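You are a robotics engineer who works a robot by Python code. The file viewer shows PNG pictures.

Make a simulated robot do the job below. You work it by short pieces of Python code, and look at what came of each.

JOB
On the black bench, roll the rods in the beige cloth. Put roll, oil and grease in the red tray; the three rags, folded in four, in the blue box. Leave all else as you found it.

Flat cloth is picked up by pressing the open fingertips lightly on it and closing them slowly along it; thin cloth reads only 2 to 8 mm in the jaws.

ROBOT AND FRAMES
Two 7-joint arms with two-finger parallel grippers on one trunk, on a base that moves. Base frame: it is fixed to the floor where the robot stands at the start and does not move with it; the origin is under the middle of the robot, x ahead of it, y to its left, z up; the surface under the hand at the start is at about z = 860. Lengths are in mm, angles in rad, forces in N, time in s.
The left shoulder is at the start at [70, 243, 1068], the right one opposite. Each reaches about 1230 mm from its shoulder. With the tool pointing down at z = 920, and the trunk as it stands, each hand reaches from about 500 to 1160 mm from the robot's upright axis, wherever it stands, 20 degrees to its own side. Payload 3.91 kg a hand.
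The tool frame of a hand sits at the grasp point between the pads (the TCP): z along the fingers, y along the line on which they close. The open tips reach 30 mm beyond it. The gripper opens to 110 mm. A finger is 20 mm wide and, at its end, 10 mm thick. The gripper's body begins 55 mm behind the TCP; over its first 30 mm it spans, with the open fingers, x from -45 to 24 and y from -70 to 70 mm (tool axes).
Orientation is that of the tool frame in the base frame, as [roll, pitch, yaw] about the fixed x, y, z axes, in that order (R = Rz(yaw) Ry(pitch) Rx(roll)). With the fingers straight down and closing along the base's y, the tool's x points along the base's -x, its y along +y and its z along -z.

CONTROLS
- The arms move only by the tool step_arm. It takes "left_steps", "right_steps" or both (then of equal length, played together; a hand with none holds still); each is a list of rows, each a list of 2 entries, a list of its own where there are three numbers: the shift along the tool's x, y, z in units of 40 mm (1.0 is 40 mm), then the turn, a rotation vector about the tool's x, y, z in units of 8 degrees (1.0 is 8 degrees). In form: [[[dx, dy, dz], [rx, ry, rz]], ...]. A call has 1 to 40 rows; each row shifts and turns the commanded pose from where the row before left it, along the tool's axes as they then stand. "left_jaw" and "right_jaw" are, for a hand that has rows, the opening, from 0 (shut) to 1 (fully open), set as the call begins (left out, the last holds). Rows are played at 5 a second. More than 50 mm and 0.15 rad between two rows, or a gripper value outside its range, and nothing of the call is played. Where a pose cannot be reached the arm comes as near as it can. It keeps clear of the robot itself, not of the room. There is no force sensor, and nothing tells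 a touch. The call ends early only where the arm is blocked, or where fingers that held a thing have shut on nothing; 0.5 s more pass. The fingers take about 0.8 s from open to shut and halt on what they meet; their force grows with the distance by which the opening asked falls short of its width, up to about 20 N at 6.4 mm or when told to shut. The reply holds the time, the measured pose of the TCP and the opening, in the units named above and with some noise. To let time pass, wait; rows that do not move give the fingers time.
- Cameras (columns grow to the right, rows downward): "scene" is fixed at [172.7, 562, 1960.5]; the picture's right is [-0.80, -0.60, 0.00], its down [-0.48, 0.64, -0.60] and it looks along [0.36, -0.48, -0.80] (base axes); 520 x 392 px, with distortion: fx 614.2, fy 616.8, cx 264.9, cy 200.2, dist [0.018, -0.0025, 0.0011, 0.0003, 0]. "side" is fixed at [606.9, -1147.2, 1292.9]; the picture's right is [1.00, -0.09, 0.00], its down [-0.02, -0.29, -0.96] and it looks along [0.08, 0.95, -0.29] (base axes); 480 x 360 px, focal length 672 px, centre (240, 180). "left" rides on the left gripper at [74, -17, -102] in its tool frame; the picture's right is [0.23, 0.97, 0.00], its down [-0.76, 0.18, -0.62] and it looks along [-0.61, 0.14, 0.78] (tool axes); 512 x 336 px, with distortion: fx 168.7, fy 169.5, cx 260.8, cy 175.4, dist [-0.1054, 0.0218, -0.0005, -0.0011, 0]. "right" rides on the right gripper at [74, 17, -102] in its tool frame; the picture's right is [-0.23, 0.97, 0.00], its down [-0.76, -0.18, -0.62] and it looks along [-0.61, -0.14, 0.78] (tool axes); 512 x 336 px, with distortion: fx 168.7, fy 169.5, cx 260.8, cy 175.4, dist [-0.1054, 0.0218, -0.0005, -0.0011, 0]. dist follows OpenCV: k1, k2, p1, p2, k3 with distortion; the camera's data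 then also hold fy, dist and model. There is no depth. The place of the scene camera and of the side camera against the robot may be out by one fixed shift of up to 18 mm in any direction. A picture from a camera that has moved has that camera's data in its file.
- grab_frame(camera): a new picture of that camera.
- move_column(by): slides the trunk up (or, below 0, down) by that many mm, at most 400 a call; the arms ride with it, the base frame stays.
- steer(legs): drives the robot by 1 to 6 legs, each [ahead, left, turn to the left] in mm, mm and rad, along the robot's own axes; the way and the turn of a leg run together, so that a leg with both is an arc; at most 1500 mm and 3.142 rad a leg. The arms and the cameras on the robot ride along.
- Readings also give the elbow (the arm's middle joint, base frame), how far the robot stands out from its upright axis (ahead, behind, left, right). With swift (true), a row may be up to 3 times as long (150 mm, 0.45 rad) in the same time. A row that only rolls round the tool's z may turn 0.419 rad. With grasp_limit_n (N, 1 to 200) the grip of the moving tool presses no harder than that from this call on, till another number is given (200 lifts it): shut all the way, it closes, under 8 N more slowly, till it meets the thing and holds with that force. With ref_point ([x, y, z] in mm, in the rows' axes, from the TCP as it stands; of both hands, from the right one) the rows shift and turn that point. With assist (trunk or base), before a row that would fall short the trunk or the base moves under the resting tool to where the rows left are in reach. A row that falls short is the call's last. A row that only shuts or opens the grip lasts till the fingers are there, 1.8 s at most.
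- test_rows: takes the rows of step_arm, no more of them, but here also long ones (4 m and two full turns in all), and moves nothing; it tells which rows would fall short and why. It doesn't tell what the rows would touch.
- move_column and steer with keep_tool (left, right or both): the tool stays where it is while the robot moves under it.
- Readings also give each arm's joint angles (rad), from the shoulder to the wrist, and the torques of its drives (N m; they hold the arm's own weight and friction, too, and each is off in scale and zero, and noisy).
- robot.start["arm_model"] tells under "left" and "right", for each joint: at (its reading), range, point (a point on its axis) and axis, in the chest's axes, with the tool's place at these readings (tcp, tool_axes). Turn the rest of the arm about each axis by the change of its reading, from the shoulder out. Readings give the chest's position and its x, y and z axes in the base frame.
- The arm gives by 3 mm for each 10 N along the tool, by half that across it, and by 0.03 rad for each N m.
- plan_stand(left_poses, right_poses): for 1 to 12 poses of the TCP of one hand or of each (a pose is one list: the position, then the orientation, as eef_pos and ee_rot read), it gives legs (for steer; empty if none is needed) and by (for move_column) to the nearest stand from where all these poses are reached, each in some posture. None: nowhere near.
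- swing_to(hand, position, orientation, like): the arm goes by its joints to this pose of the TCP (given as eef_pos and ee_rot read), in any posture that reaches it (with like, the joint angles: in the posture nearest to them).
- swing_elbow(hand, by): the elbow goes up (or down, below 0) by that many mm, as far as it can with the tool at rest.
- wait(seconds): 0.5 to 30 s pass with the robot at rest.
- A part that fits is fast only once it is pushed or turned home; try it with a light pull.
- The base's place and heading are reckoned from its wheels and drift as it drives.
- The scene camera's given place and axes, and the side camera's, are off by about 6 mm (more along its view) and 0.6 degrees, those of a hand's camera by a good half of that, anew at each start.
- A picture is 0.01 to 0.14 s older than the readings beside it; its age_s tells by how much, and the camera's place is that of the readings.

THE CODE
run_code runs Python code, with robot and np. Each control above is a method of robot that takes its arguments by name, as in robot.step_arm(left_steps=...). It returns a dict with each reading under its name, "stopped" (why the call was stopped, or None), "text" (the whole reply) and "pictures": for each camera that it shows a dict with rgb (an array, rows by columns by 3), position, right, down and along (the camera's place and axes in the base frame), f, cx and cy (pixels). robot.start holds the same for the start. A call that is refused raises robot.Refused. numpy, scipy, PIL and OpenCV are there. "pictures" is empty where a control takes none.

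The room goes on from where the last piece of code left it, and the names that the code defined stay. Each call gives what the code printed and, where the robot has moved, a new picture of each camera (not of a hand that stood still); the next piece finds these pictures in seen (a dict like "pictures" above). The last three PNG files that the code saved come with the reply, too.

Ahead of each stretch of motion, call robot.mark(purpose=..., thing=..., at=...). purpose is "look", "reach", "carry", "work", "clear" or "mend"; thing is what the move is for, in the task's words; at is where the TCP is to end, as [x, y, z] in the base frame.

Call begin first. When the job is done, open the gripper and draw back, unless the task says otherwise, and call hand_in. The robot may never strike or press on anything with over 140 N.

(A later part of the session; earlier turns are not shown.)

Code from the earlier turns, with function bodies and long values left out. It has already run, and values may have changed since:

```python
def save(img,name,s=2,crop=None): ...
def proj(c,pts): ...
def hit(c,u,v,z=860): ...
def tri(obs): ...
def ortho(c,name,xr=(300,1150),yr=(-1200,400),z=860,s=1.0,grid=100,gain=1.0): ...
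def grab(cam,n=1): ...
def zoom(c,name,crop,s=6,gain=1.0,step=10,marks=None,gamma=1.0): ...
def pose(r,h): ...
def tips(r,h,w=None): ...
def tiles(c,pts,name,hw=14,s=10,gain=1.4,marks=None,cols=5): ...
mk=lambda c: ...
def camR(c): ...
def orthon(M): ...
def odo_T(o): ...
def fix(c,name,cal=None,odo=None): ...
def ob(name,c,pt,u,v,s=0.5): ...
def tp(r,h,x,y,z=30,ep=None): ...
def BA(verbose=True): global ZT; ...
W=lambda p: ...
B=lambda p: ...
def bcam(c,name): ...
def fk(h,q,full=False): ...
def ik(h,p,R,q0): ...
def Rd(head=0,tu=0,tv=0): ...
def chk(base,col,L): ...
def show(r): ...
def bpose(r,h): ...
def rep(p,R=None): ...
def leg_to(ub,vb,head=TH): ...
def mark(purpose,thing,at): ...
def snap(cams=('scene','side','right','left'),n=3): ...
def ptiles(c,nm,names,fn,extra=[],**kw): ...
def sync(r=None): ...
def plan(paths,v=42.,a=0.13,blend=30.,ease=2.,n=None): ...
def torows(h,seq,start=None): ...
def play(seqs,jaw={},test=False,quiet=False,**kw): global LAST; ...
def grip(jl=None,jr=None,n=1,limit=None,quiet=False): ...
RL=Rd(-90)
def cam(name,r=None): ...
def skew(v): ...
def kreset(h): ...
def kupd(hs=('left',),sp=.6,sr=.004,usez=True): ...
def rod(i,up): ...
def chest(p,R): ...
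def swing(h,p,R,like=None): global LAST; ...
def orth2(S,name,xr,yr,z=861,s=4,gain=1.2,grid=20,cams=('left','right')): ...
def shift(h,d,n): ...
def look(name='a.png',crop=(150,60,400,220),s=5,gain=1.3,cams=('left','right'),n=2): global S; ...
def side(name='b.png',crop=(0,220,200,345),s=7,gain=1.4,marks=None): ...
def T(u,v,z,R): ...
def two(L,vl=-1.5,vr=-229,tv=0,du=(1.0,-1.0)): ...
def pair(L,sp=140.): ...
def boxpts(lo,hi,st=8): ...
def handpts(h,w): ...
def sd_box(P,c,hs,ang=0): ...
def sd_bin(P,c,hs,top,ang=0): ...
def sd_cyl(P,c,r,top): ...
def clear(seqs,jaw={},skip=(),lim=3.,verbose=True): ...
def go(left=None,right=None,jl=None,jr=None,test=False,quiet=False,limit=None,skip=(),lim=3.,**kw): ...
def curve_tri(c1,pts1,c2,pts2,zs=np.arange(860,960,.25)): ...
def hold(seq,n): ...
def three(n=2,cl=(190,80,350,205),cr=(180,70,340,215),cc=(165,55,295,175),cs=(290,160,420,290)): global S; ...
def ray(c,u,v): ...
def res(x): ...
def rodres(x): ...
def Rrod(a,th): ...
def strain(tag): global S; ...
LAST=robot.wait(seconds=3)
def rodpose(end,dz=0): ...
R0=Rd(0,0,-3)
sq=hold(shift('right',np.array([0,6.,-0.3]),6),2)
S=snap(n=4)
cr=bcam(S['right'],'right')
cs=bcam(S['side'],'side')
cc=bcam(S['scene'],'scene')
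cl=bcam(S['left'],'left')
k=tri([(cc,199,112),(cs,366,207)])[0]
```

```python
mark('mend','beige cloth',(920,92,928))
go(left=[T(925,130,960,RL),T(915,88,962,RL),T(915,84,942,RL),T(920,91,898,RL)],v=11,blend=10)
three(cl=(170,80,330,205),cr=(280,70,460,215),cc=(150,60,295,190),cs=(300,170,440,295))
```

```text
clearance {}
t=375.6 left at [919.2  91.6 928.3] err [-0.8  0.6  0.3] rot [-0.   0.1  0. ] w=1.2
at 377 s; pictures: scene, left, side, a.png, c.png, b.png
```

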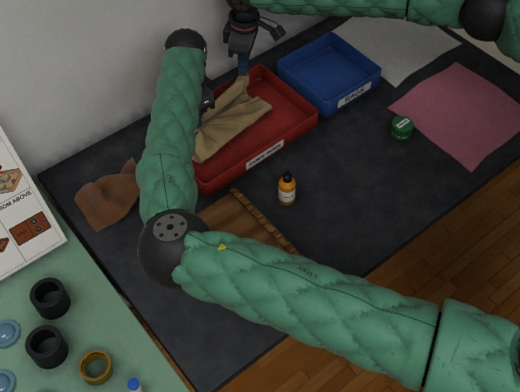

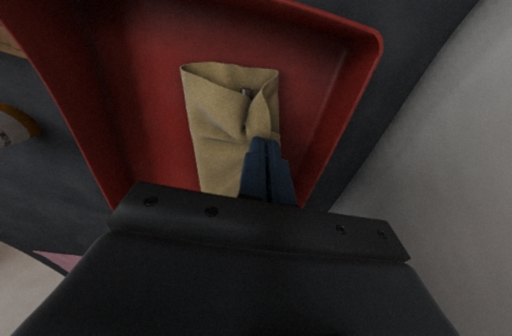

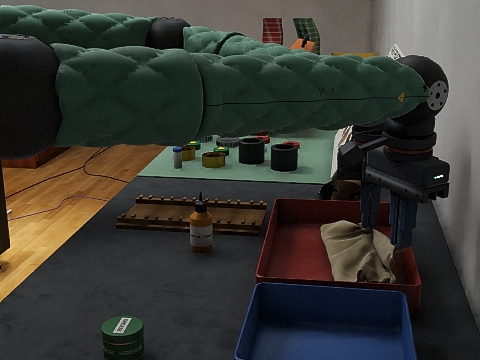

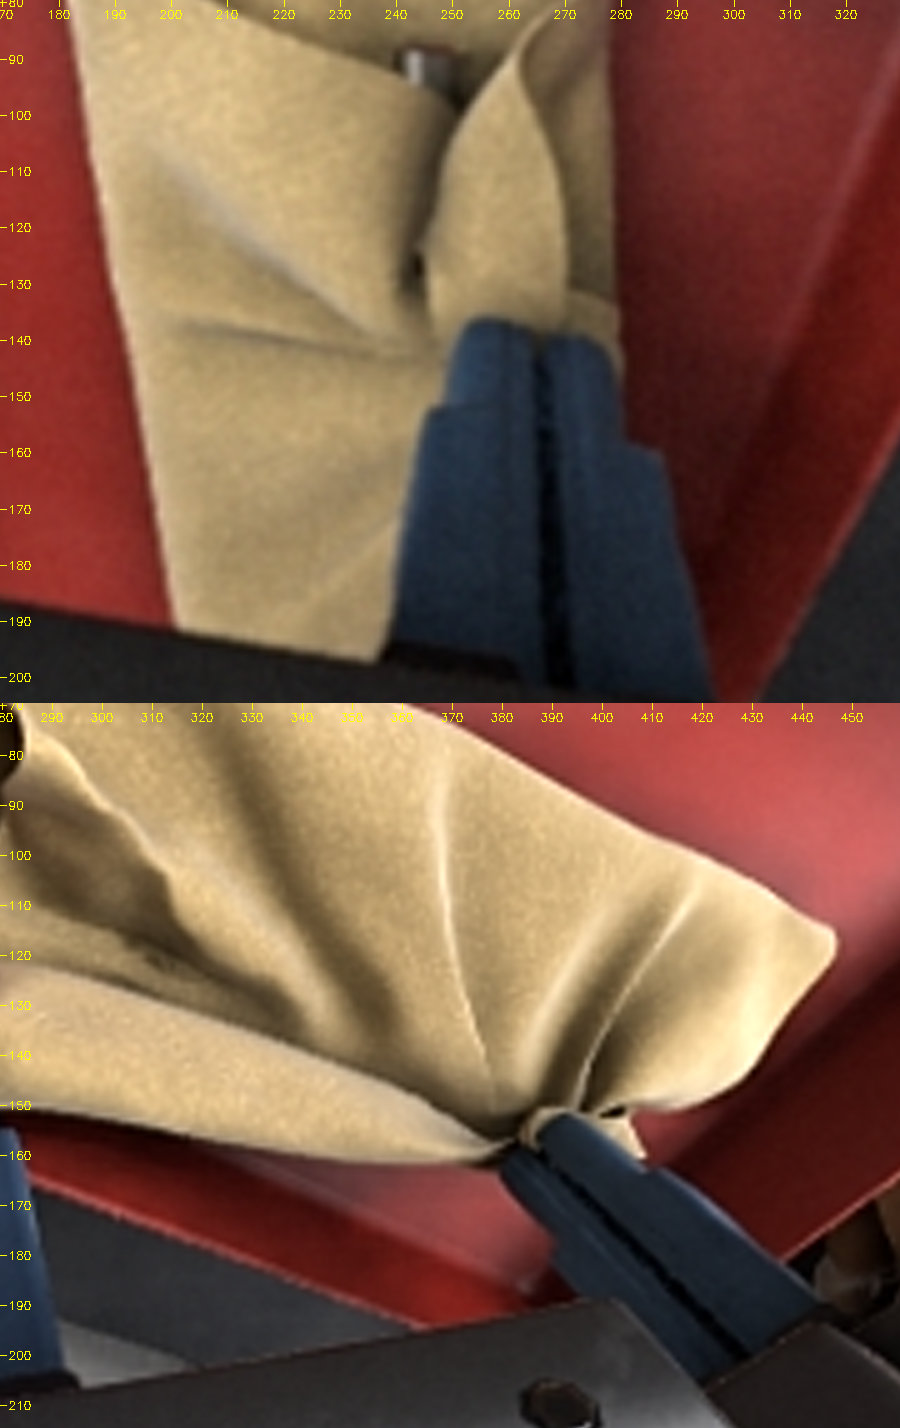

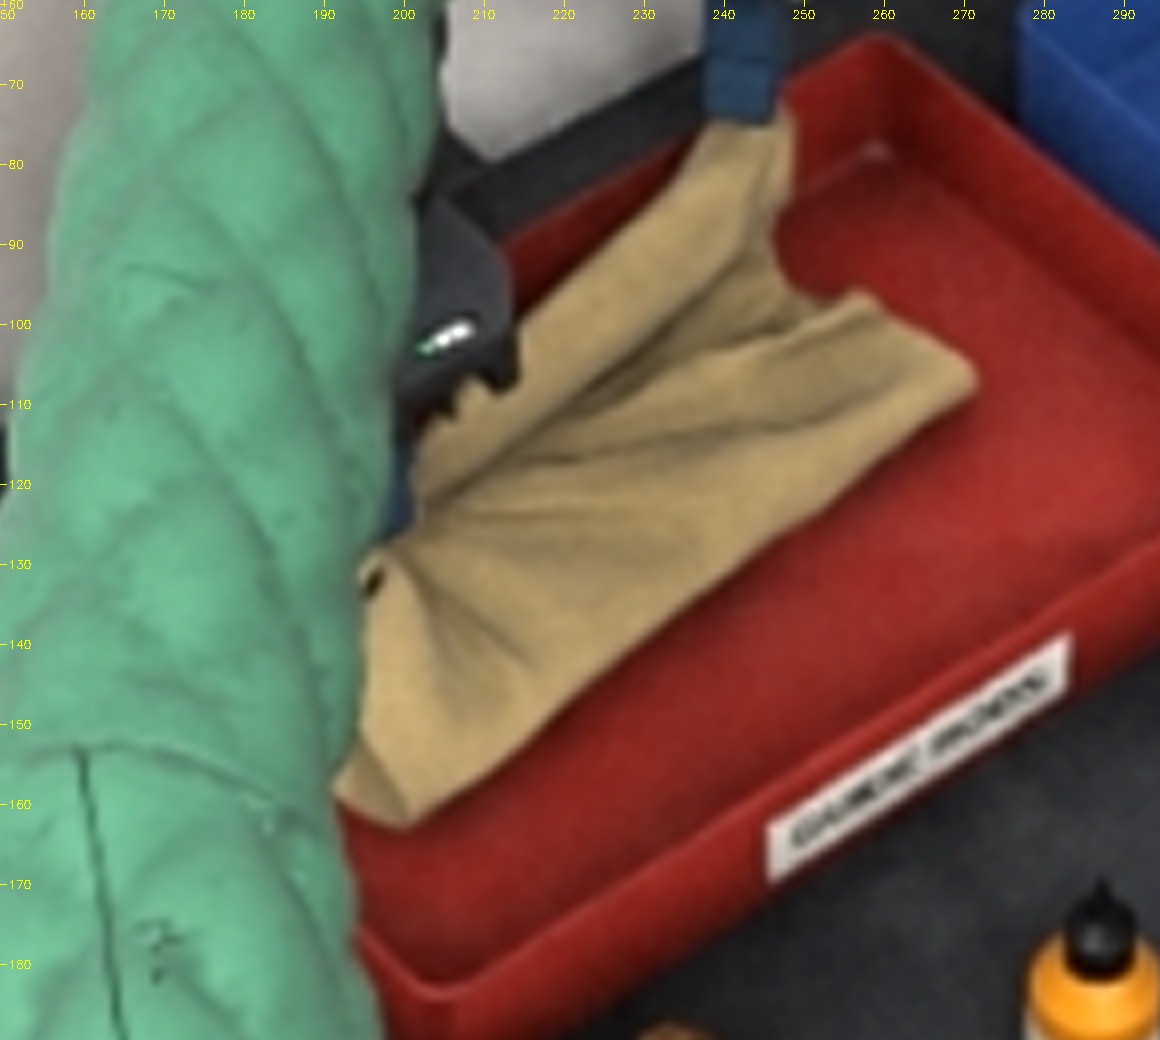

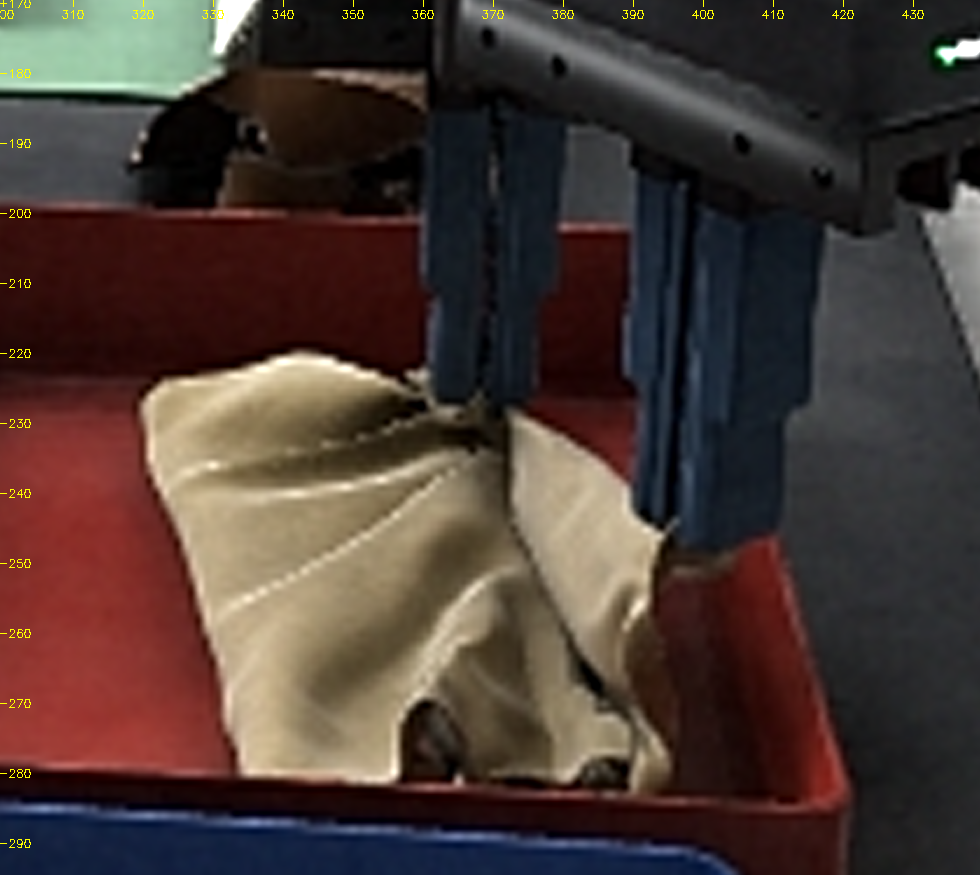

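```python
go(left=[T(920,92,893,RL)],v=6)
mark('work','beige cloth',(868,-85,918))
Lp=[T(920,110,918,RL),T(912,135,938,RL),T(890,139,930,RL),T(873,139,912,RL),T(866,138,896,RL)]
Rp=[T(950,-80,948,Rd(48,0,-3)),T(930,-84,956,Rd(56,0,-3)),T(893,-86,942,Rd(62,5,-3)),T(868,-86,914,Rd(66,12,-3)),T(857,-86,892,Rd(68,16,-3))]
go(left=Lp,right=Rp,v=10,blend=12)
three(cl=(190,60,370,205),cr=(150,50,340,215),cc=(150,60,295,190),cs=(280,170,420,295))
```

```text
clearance {}
t=377.4 left at [919.8  92.8 925.2] err [-0.2  0.8  2.2] rot [-0.   0.1  0. ] w=1.2
clearance {('right', 'wall'): (13.6, 0)}
t=381.8 left at [865.3 138.4 926.1] err [-0.7  0.4  0.1] rot [-0.   0.1  0. ] w=1.2
t=381.8 right at [865.2 -88.2 921.6] err [-0.  -0.6  0.8] rot [ 0.3 -0.2  0.2] w=1.8
at 383 s; pictures: scene, right, left, side, a.png, c.png, b.png
```

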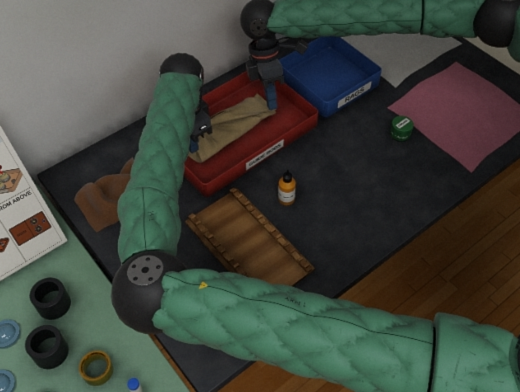

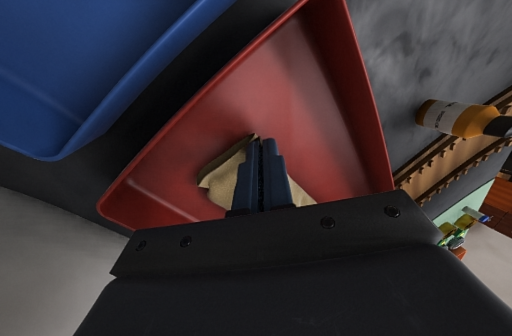

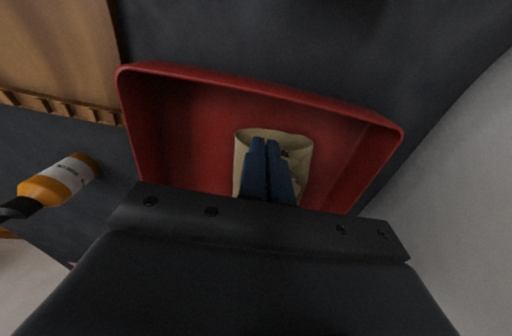

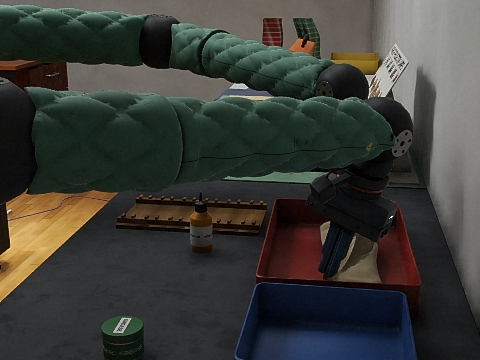

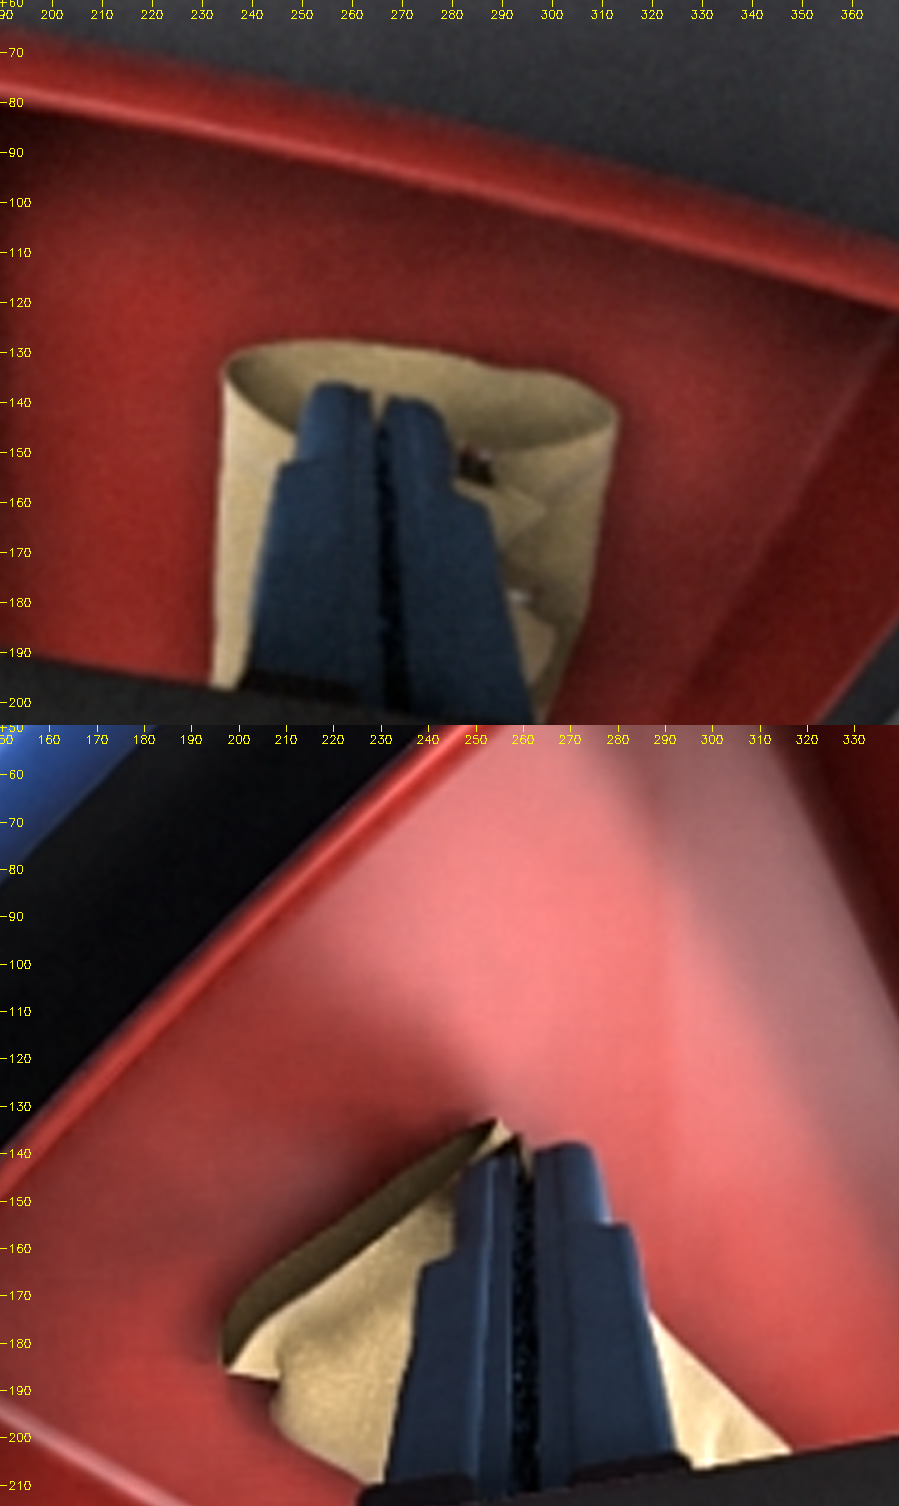

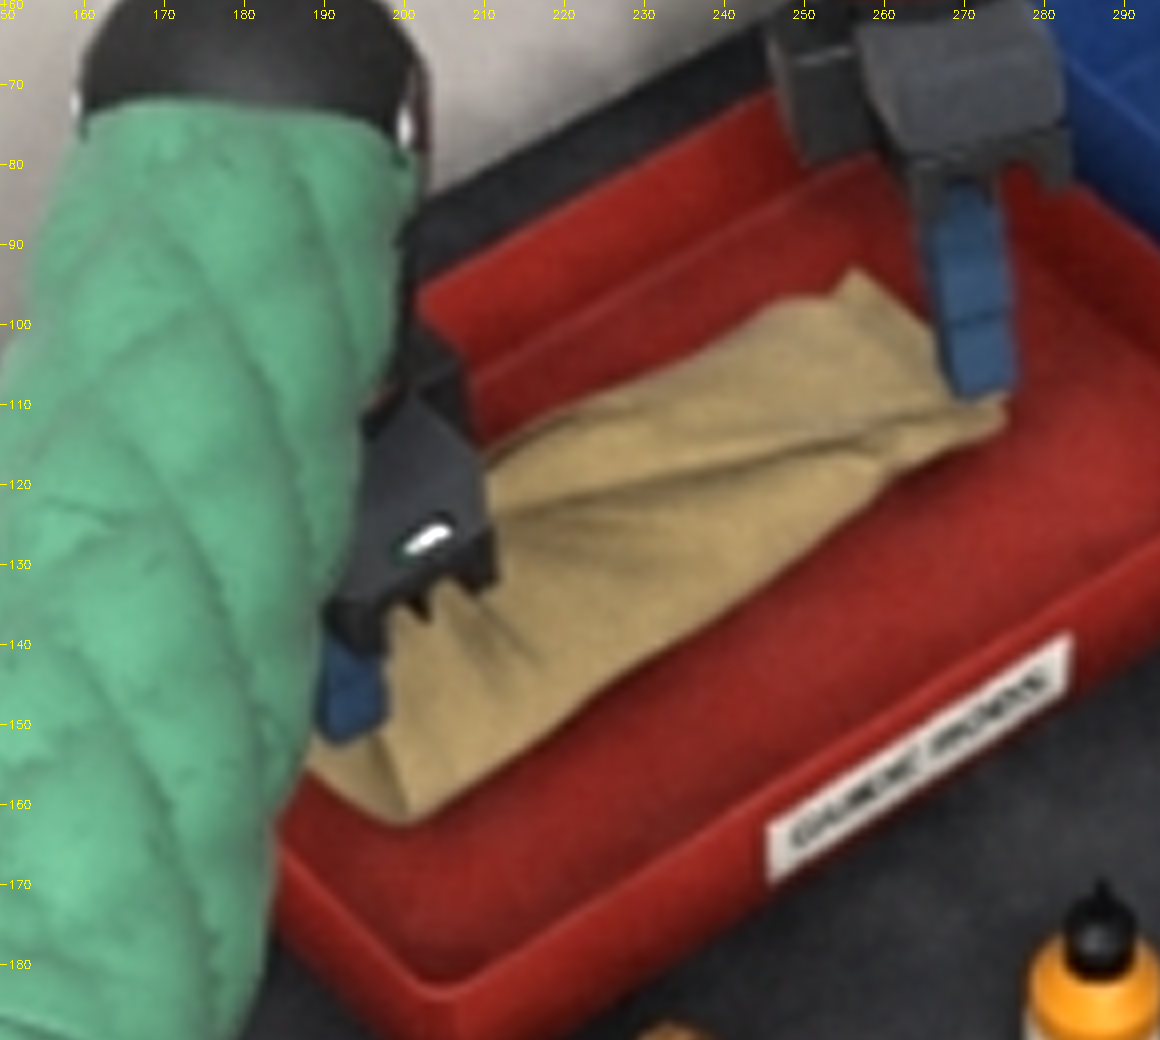

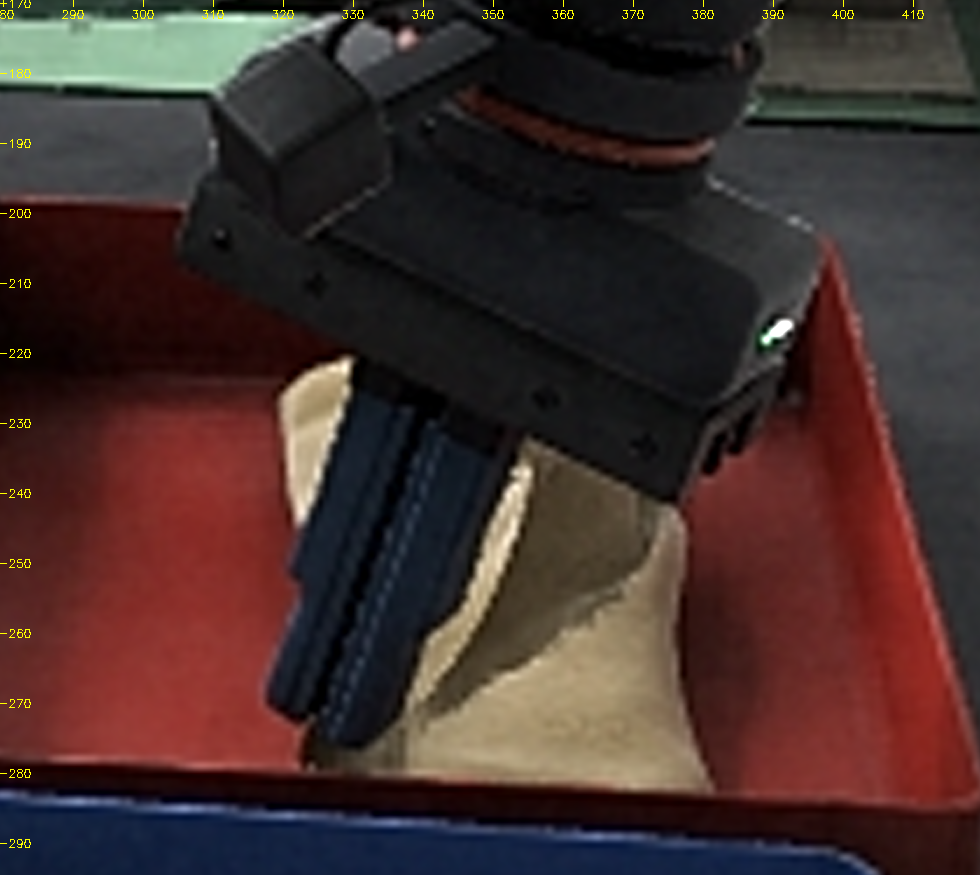

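```python
S=snap(n=6)
cr=bcam(S['right'],'right'); cs=bcam(S['side'],'side'); cc=bcam(S['scene'],'scene'); cl=bcam(S['left'],'left')
zoom(cl,'a.png',(225,120,325,210),s=10,gain=1.8,gamma=0.8)
zoom(cc,'b.png',(180,85,285,170),s=11,gain=1.5)
ortho(cc,'c.png',xr=(800,1010),yr=(-140,200),z=880,s=3.5,grid=20,gain=1.3)
print(LAST['left_gripper_width'],LAST['right_gripper_width'])
```

```text
1.2 1.8
at 388 s; pictures: a.png, b.png, c.png
```

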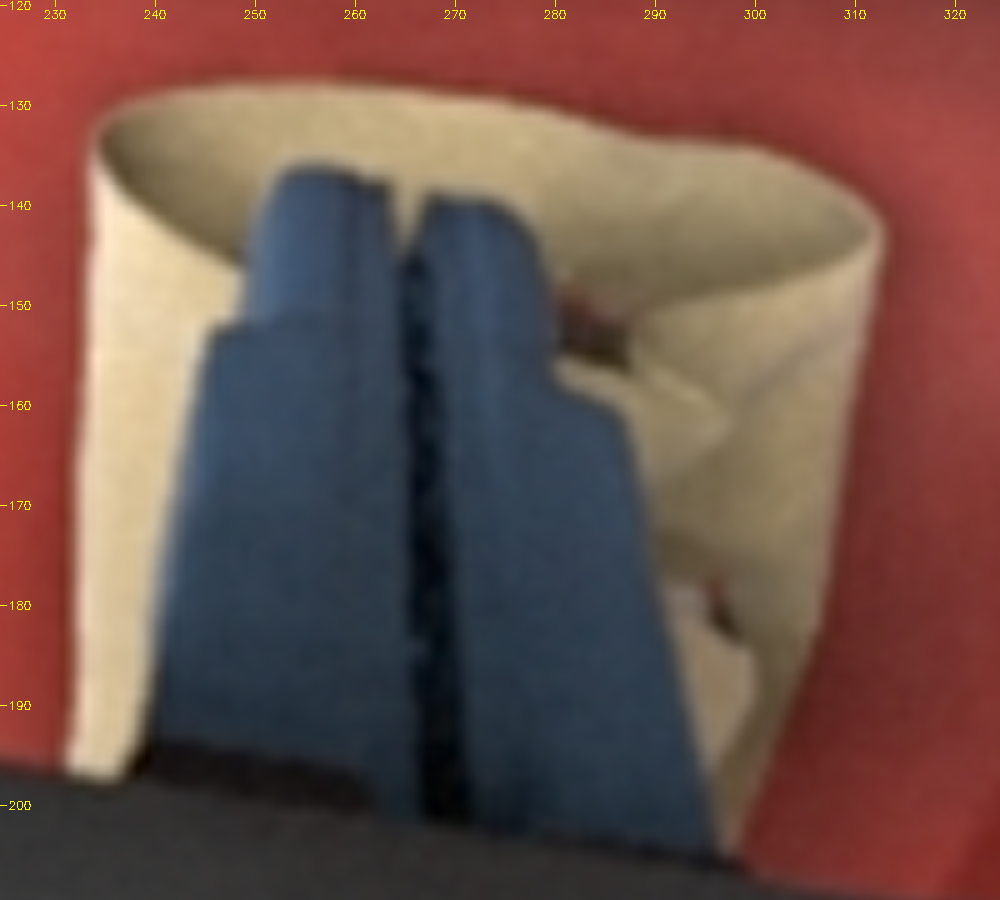

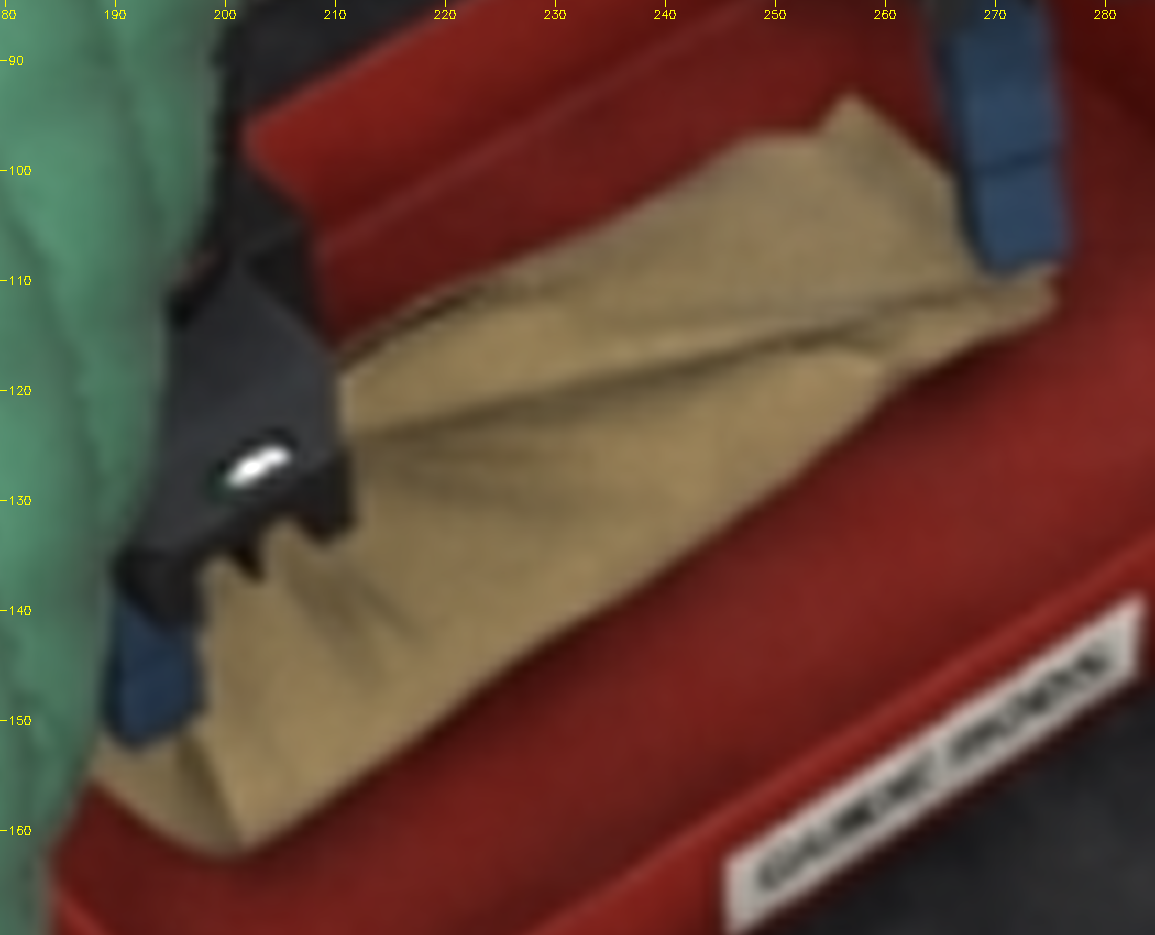

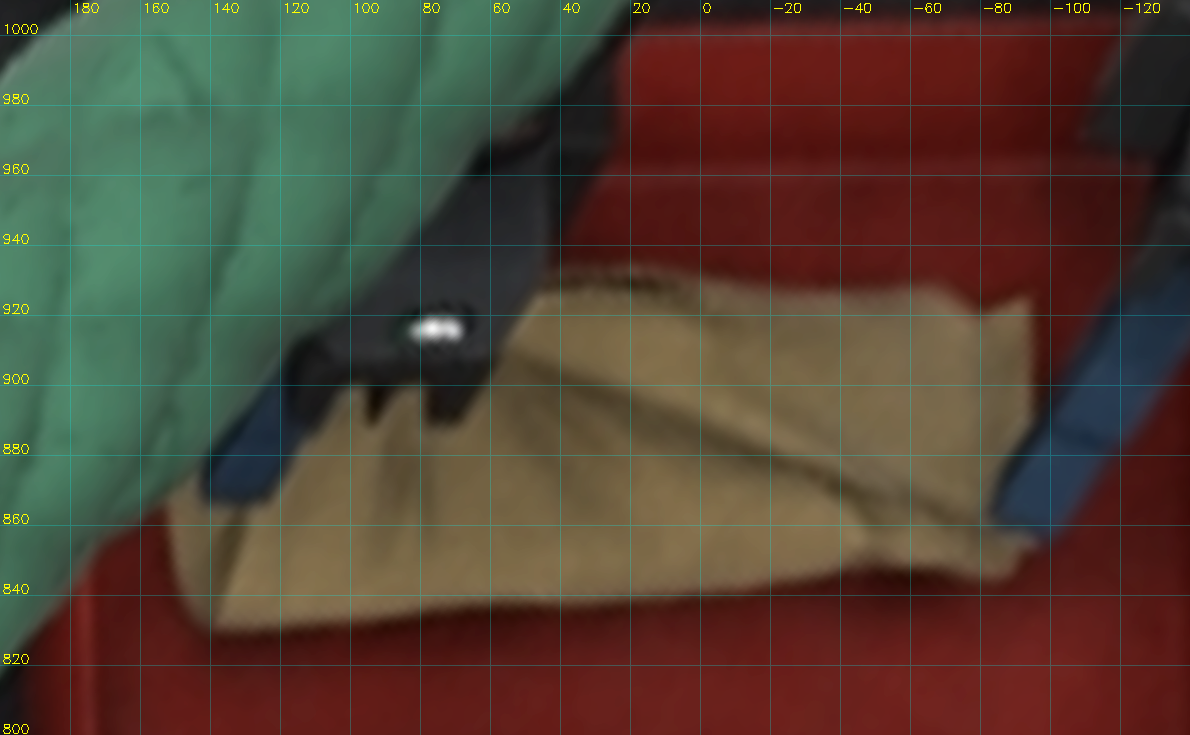

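```python
mark('work','beige cloth',(868,-94,940))
go(left=[T(880,148,912,RL)],right=[T(868,-92,914,Rd(75,10,-8))],v=6)
three(cl=(190,90,350,205),cr=(170,90,340,215),cc=(150,60,295,190),cs=(280,170,420,295))
```

```text
clearance {}
t=389.5 left at [879.4 148.5 942.4] err [-0.6  0.5  0.4] rot [-0.   0.1  0. ] w=1.2
t=389.5 right at [873.  -97.4 943.8] err [-0.2 -1.2  0.5] rot [ 0.4  0.  -0.1] w=1.8
at 390 s; pictures: scene, right, left, side, a.png, c.png, b.png
```

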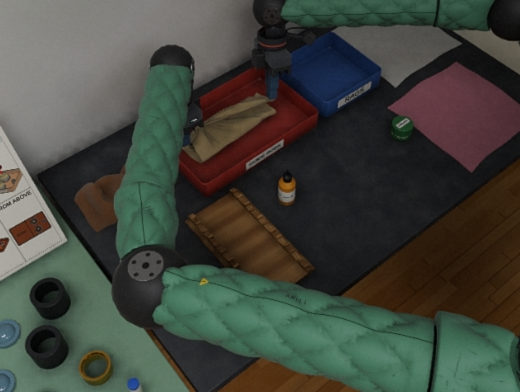

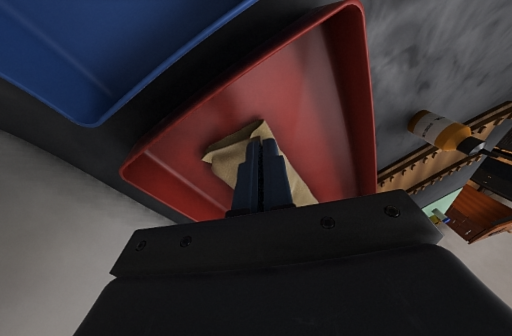

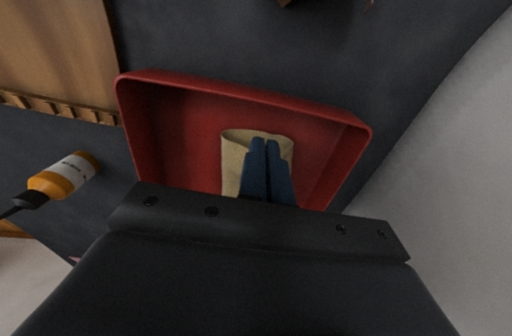

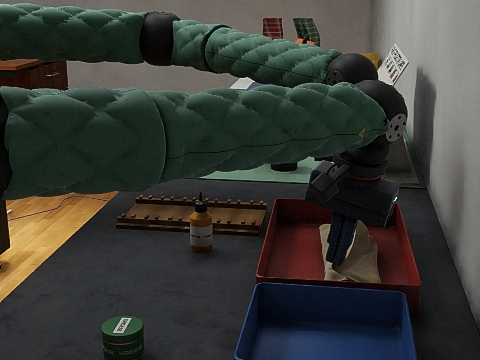

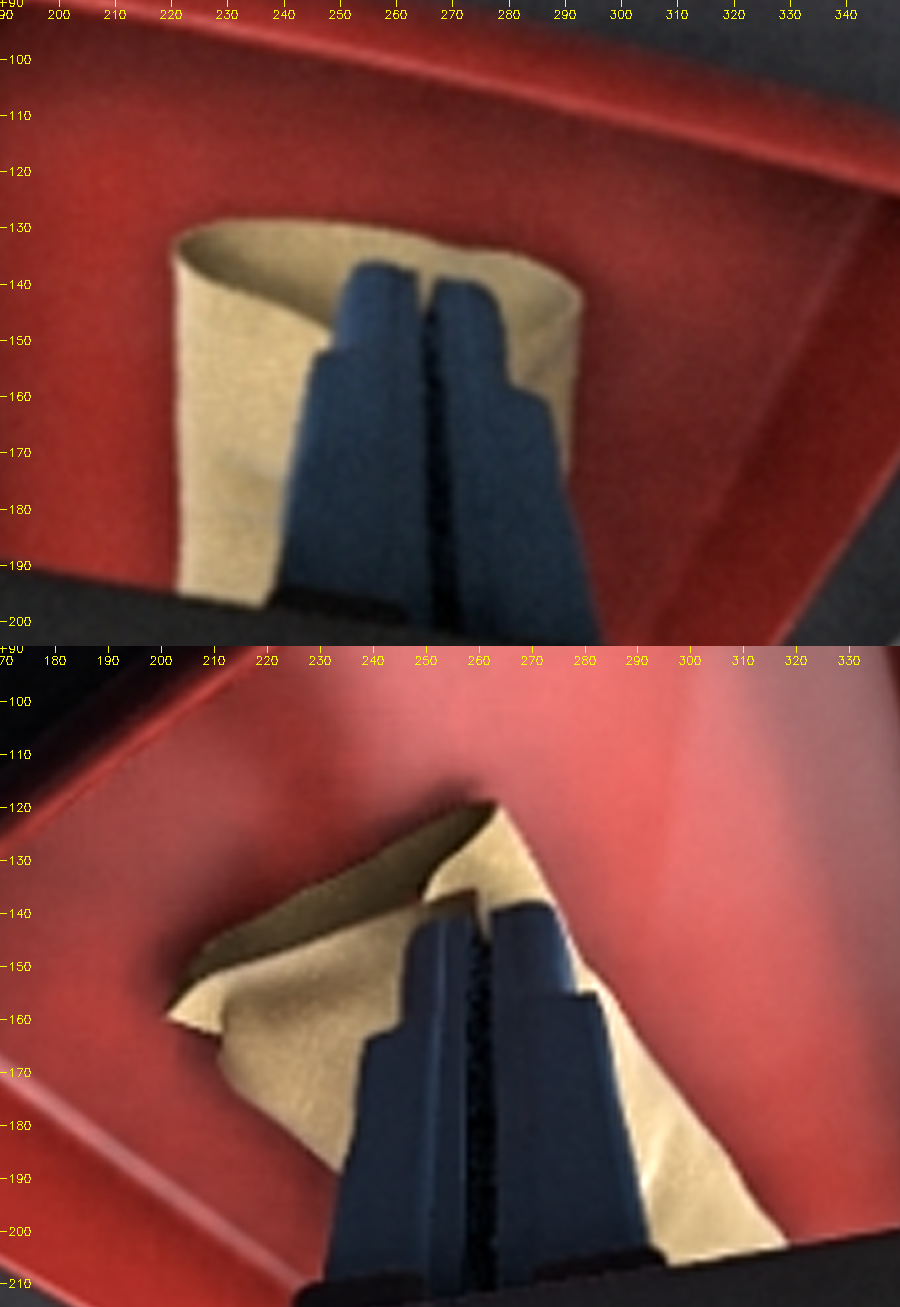

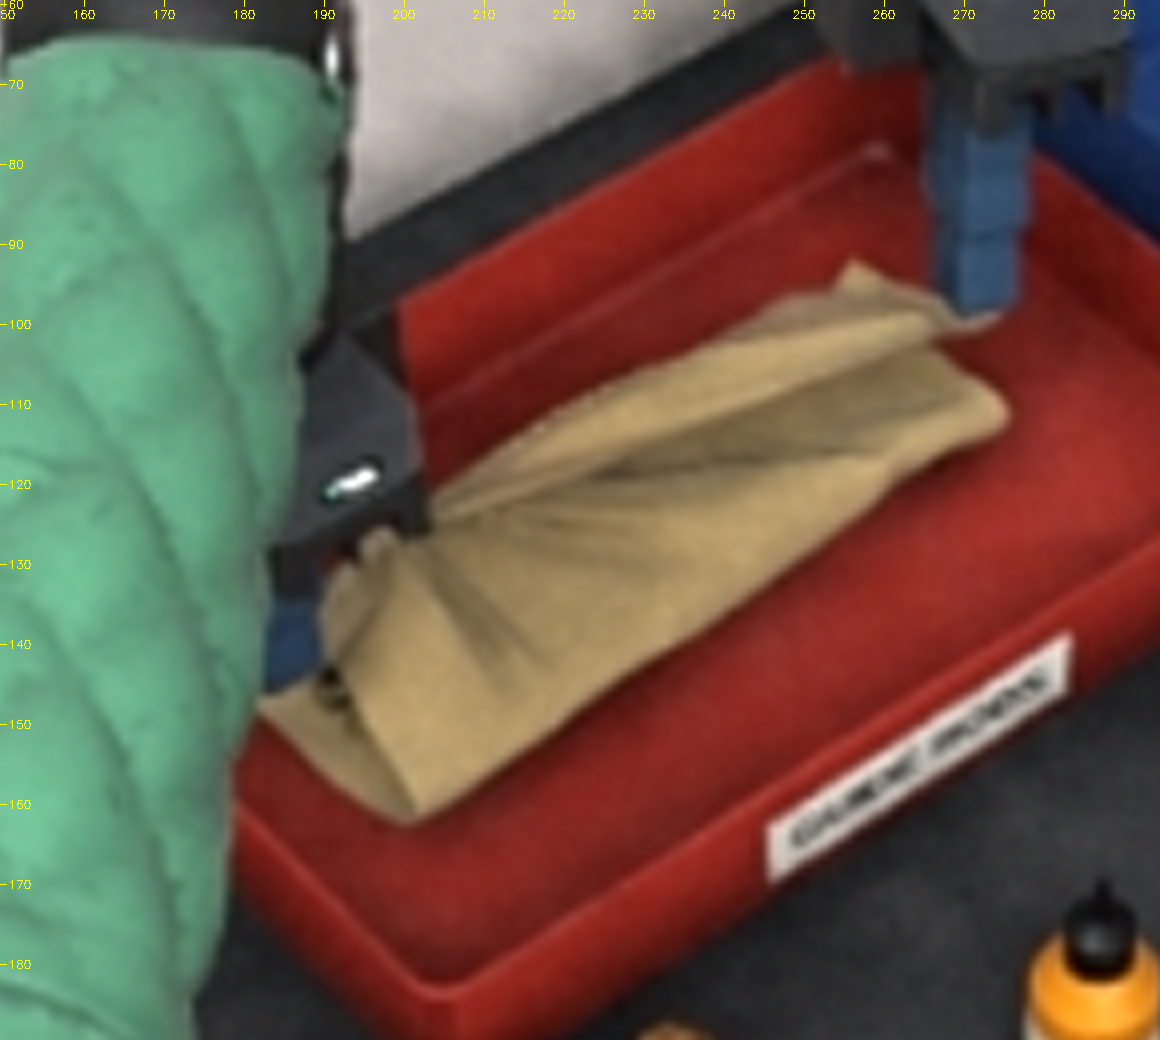

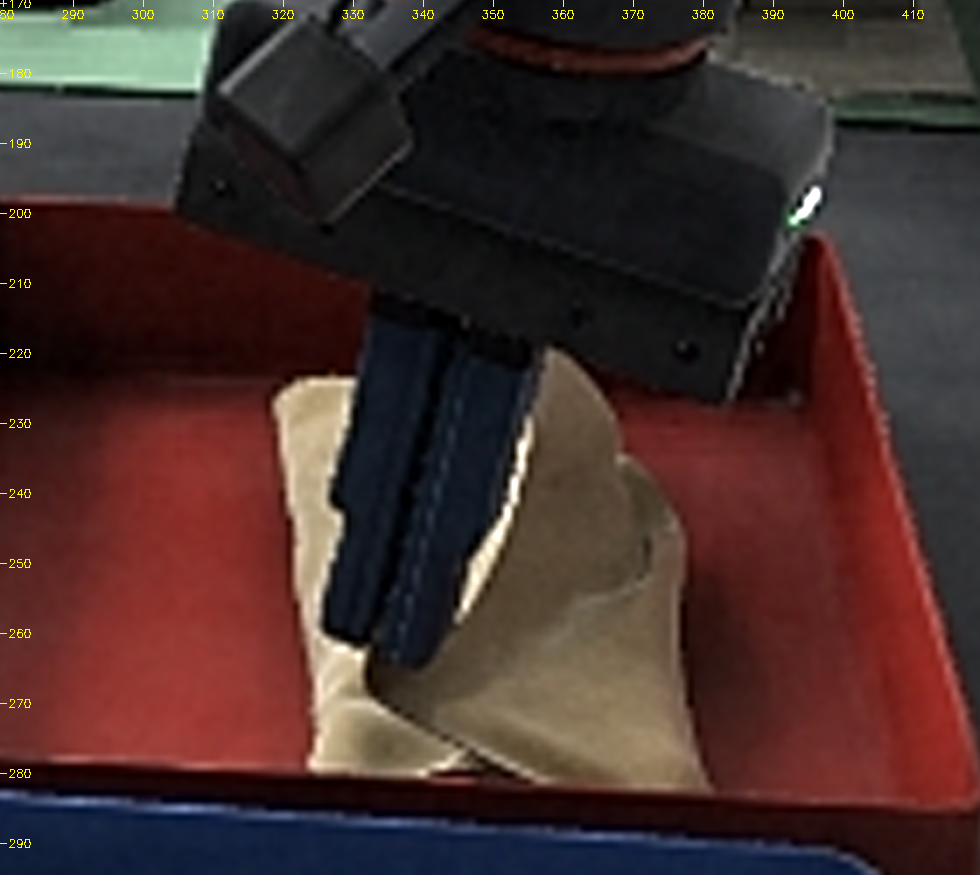

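```python
S=snap(n=6)
cr=bcam(S['right'],'right'); cs=bcam(S['side'],'side'); cc=bcam(S['scene'],'scene'); cl=bcam(S['left'],'left')
zoom(cc,'a.png',(175,105,235,165),s=16,gain=1.8,gamma=0.9)
zoom(cs,'b.png',(315,205,395,285),s=12,gain=1.8,gamma=0.8)
zoom(cl,'c.png',(215,120,305,205),s=10,gain=1.8,gamma=0.8)
p,R=bpose(LAST,'left'); tip=p+R[:,2]*30
print(proj(cc,tip),proj(cs,tip))
```

```text
[184.6 141.5] [345.  205.6]
at 390 s; pictures: a.png, b.png, c.png
```

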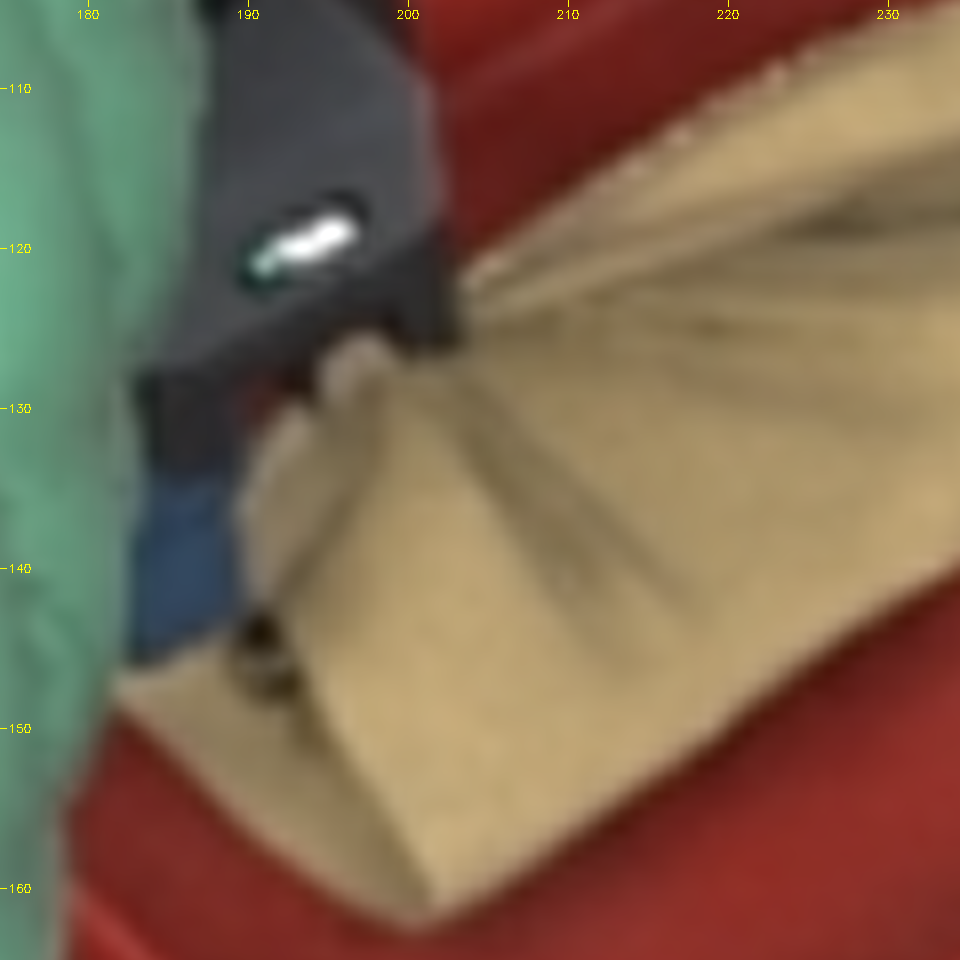

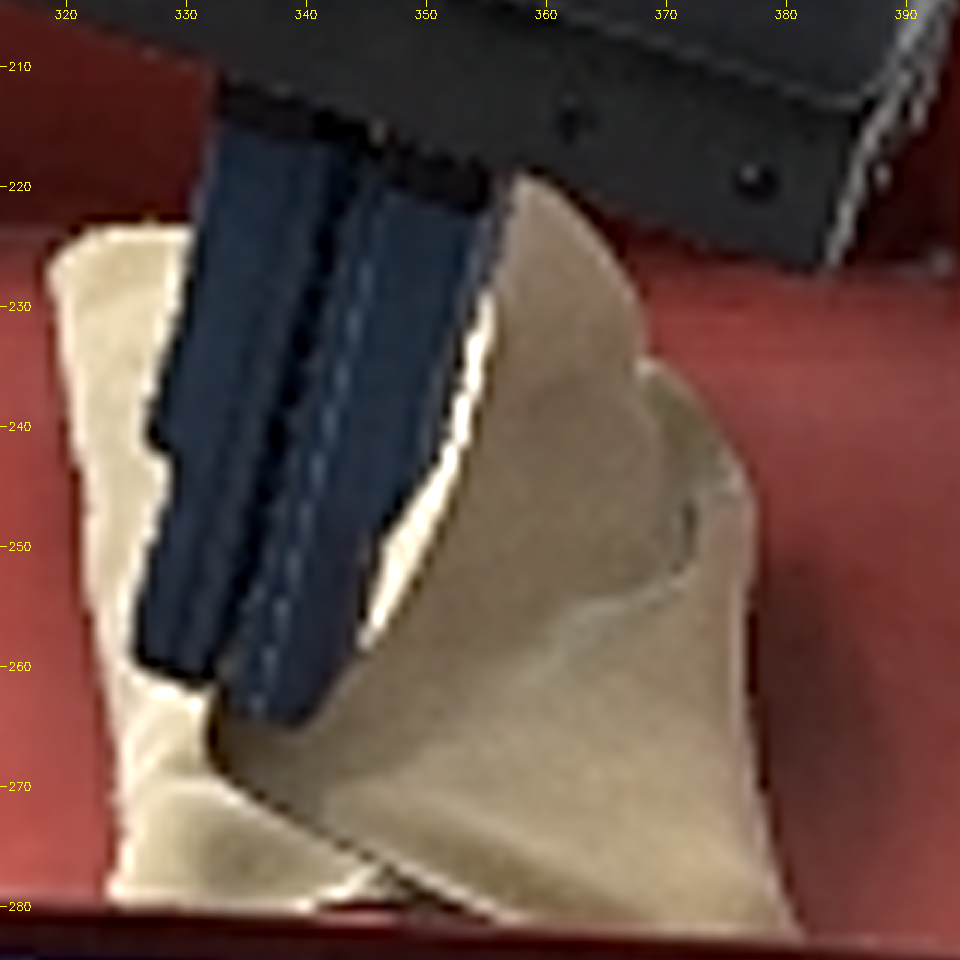

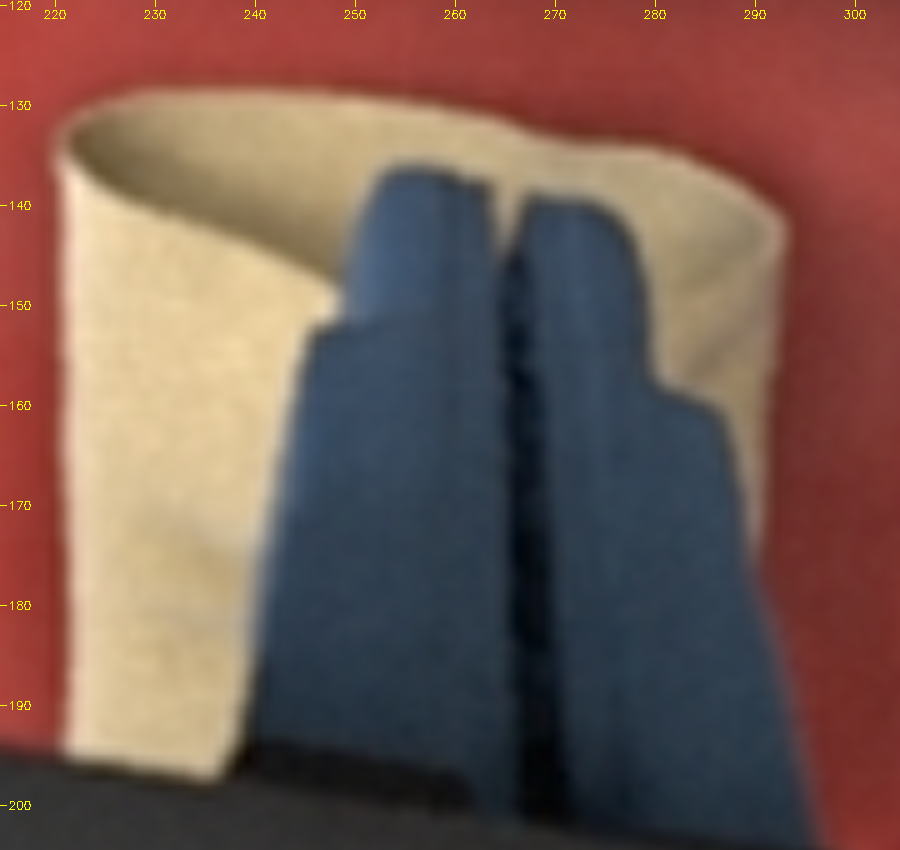

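```python
go(left=[T(880,153,914,RL)],right=[T(868,-97,918,Rd(80,10,-12))],v=4)
three(cl=(190,90,350,205),cr=(170,90,340,215),cc=(150,60,295,190),cs=(280,170,420,295))
```

```text
clearance {}
t=391.0 left at [880.1 153.6 943.8] err [ 0.1  0.6 -0.2] rot [-0.1  0.1  0. ] w=1.2
t=391.0 right at [ 872.8 -103.2  946.6] err [-0.3  0.  -0.3] rot [ 0.1  0.2 -0.1] w=1.8
at 391 s; pictures: scene, right, left, side, a.png, c.png, b.png
```

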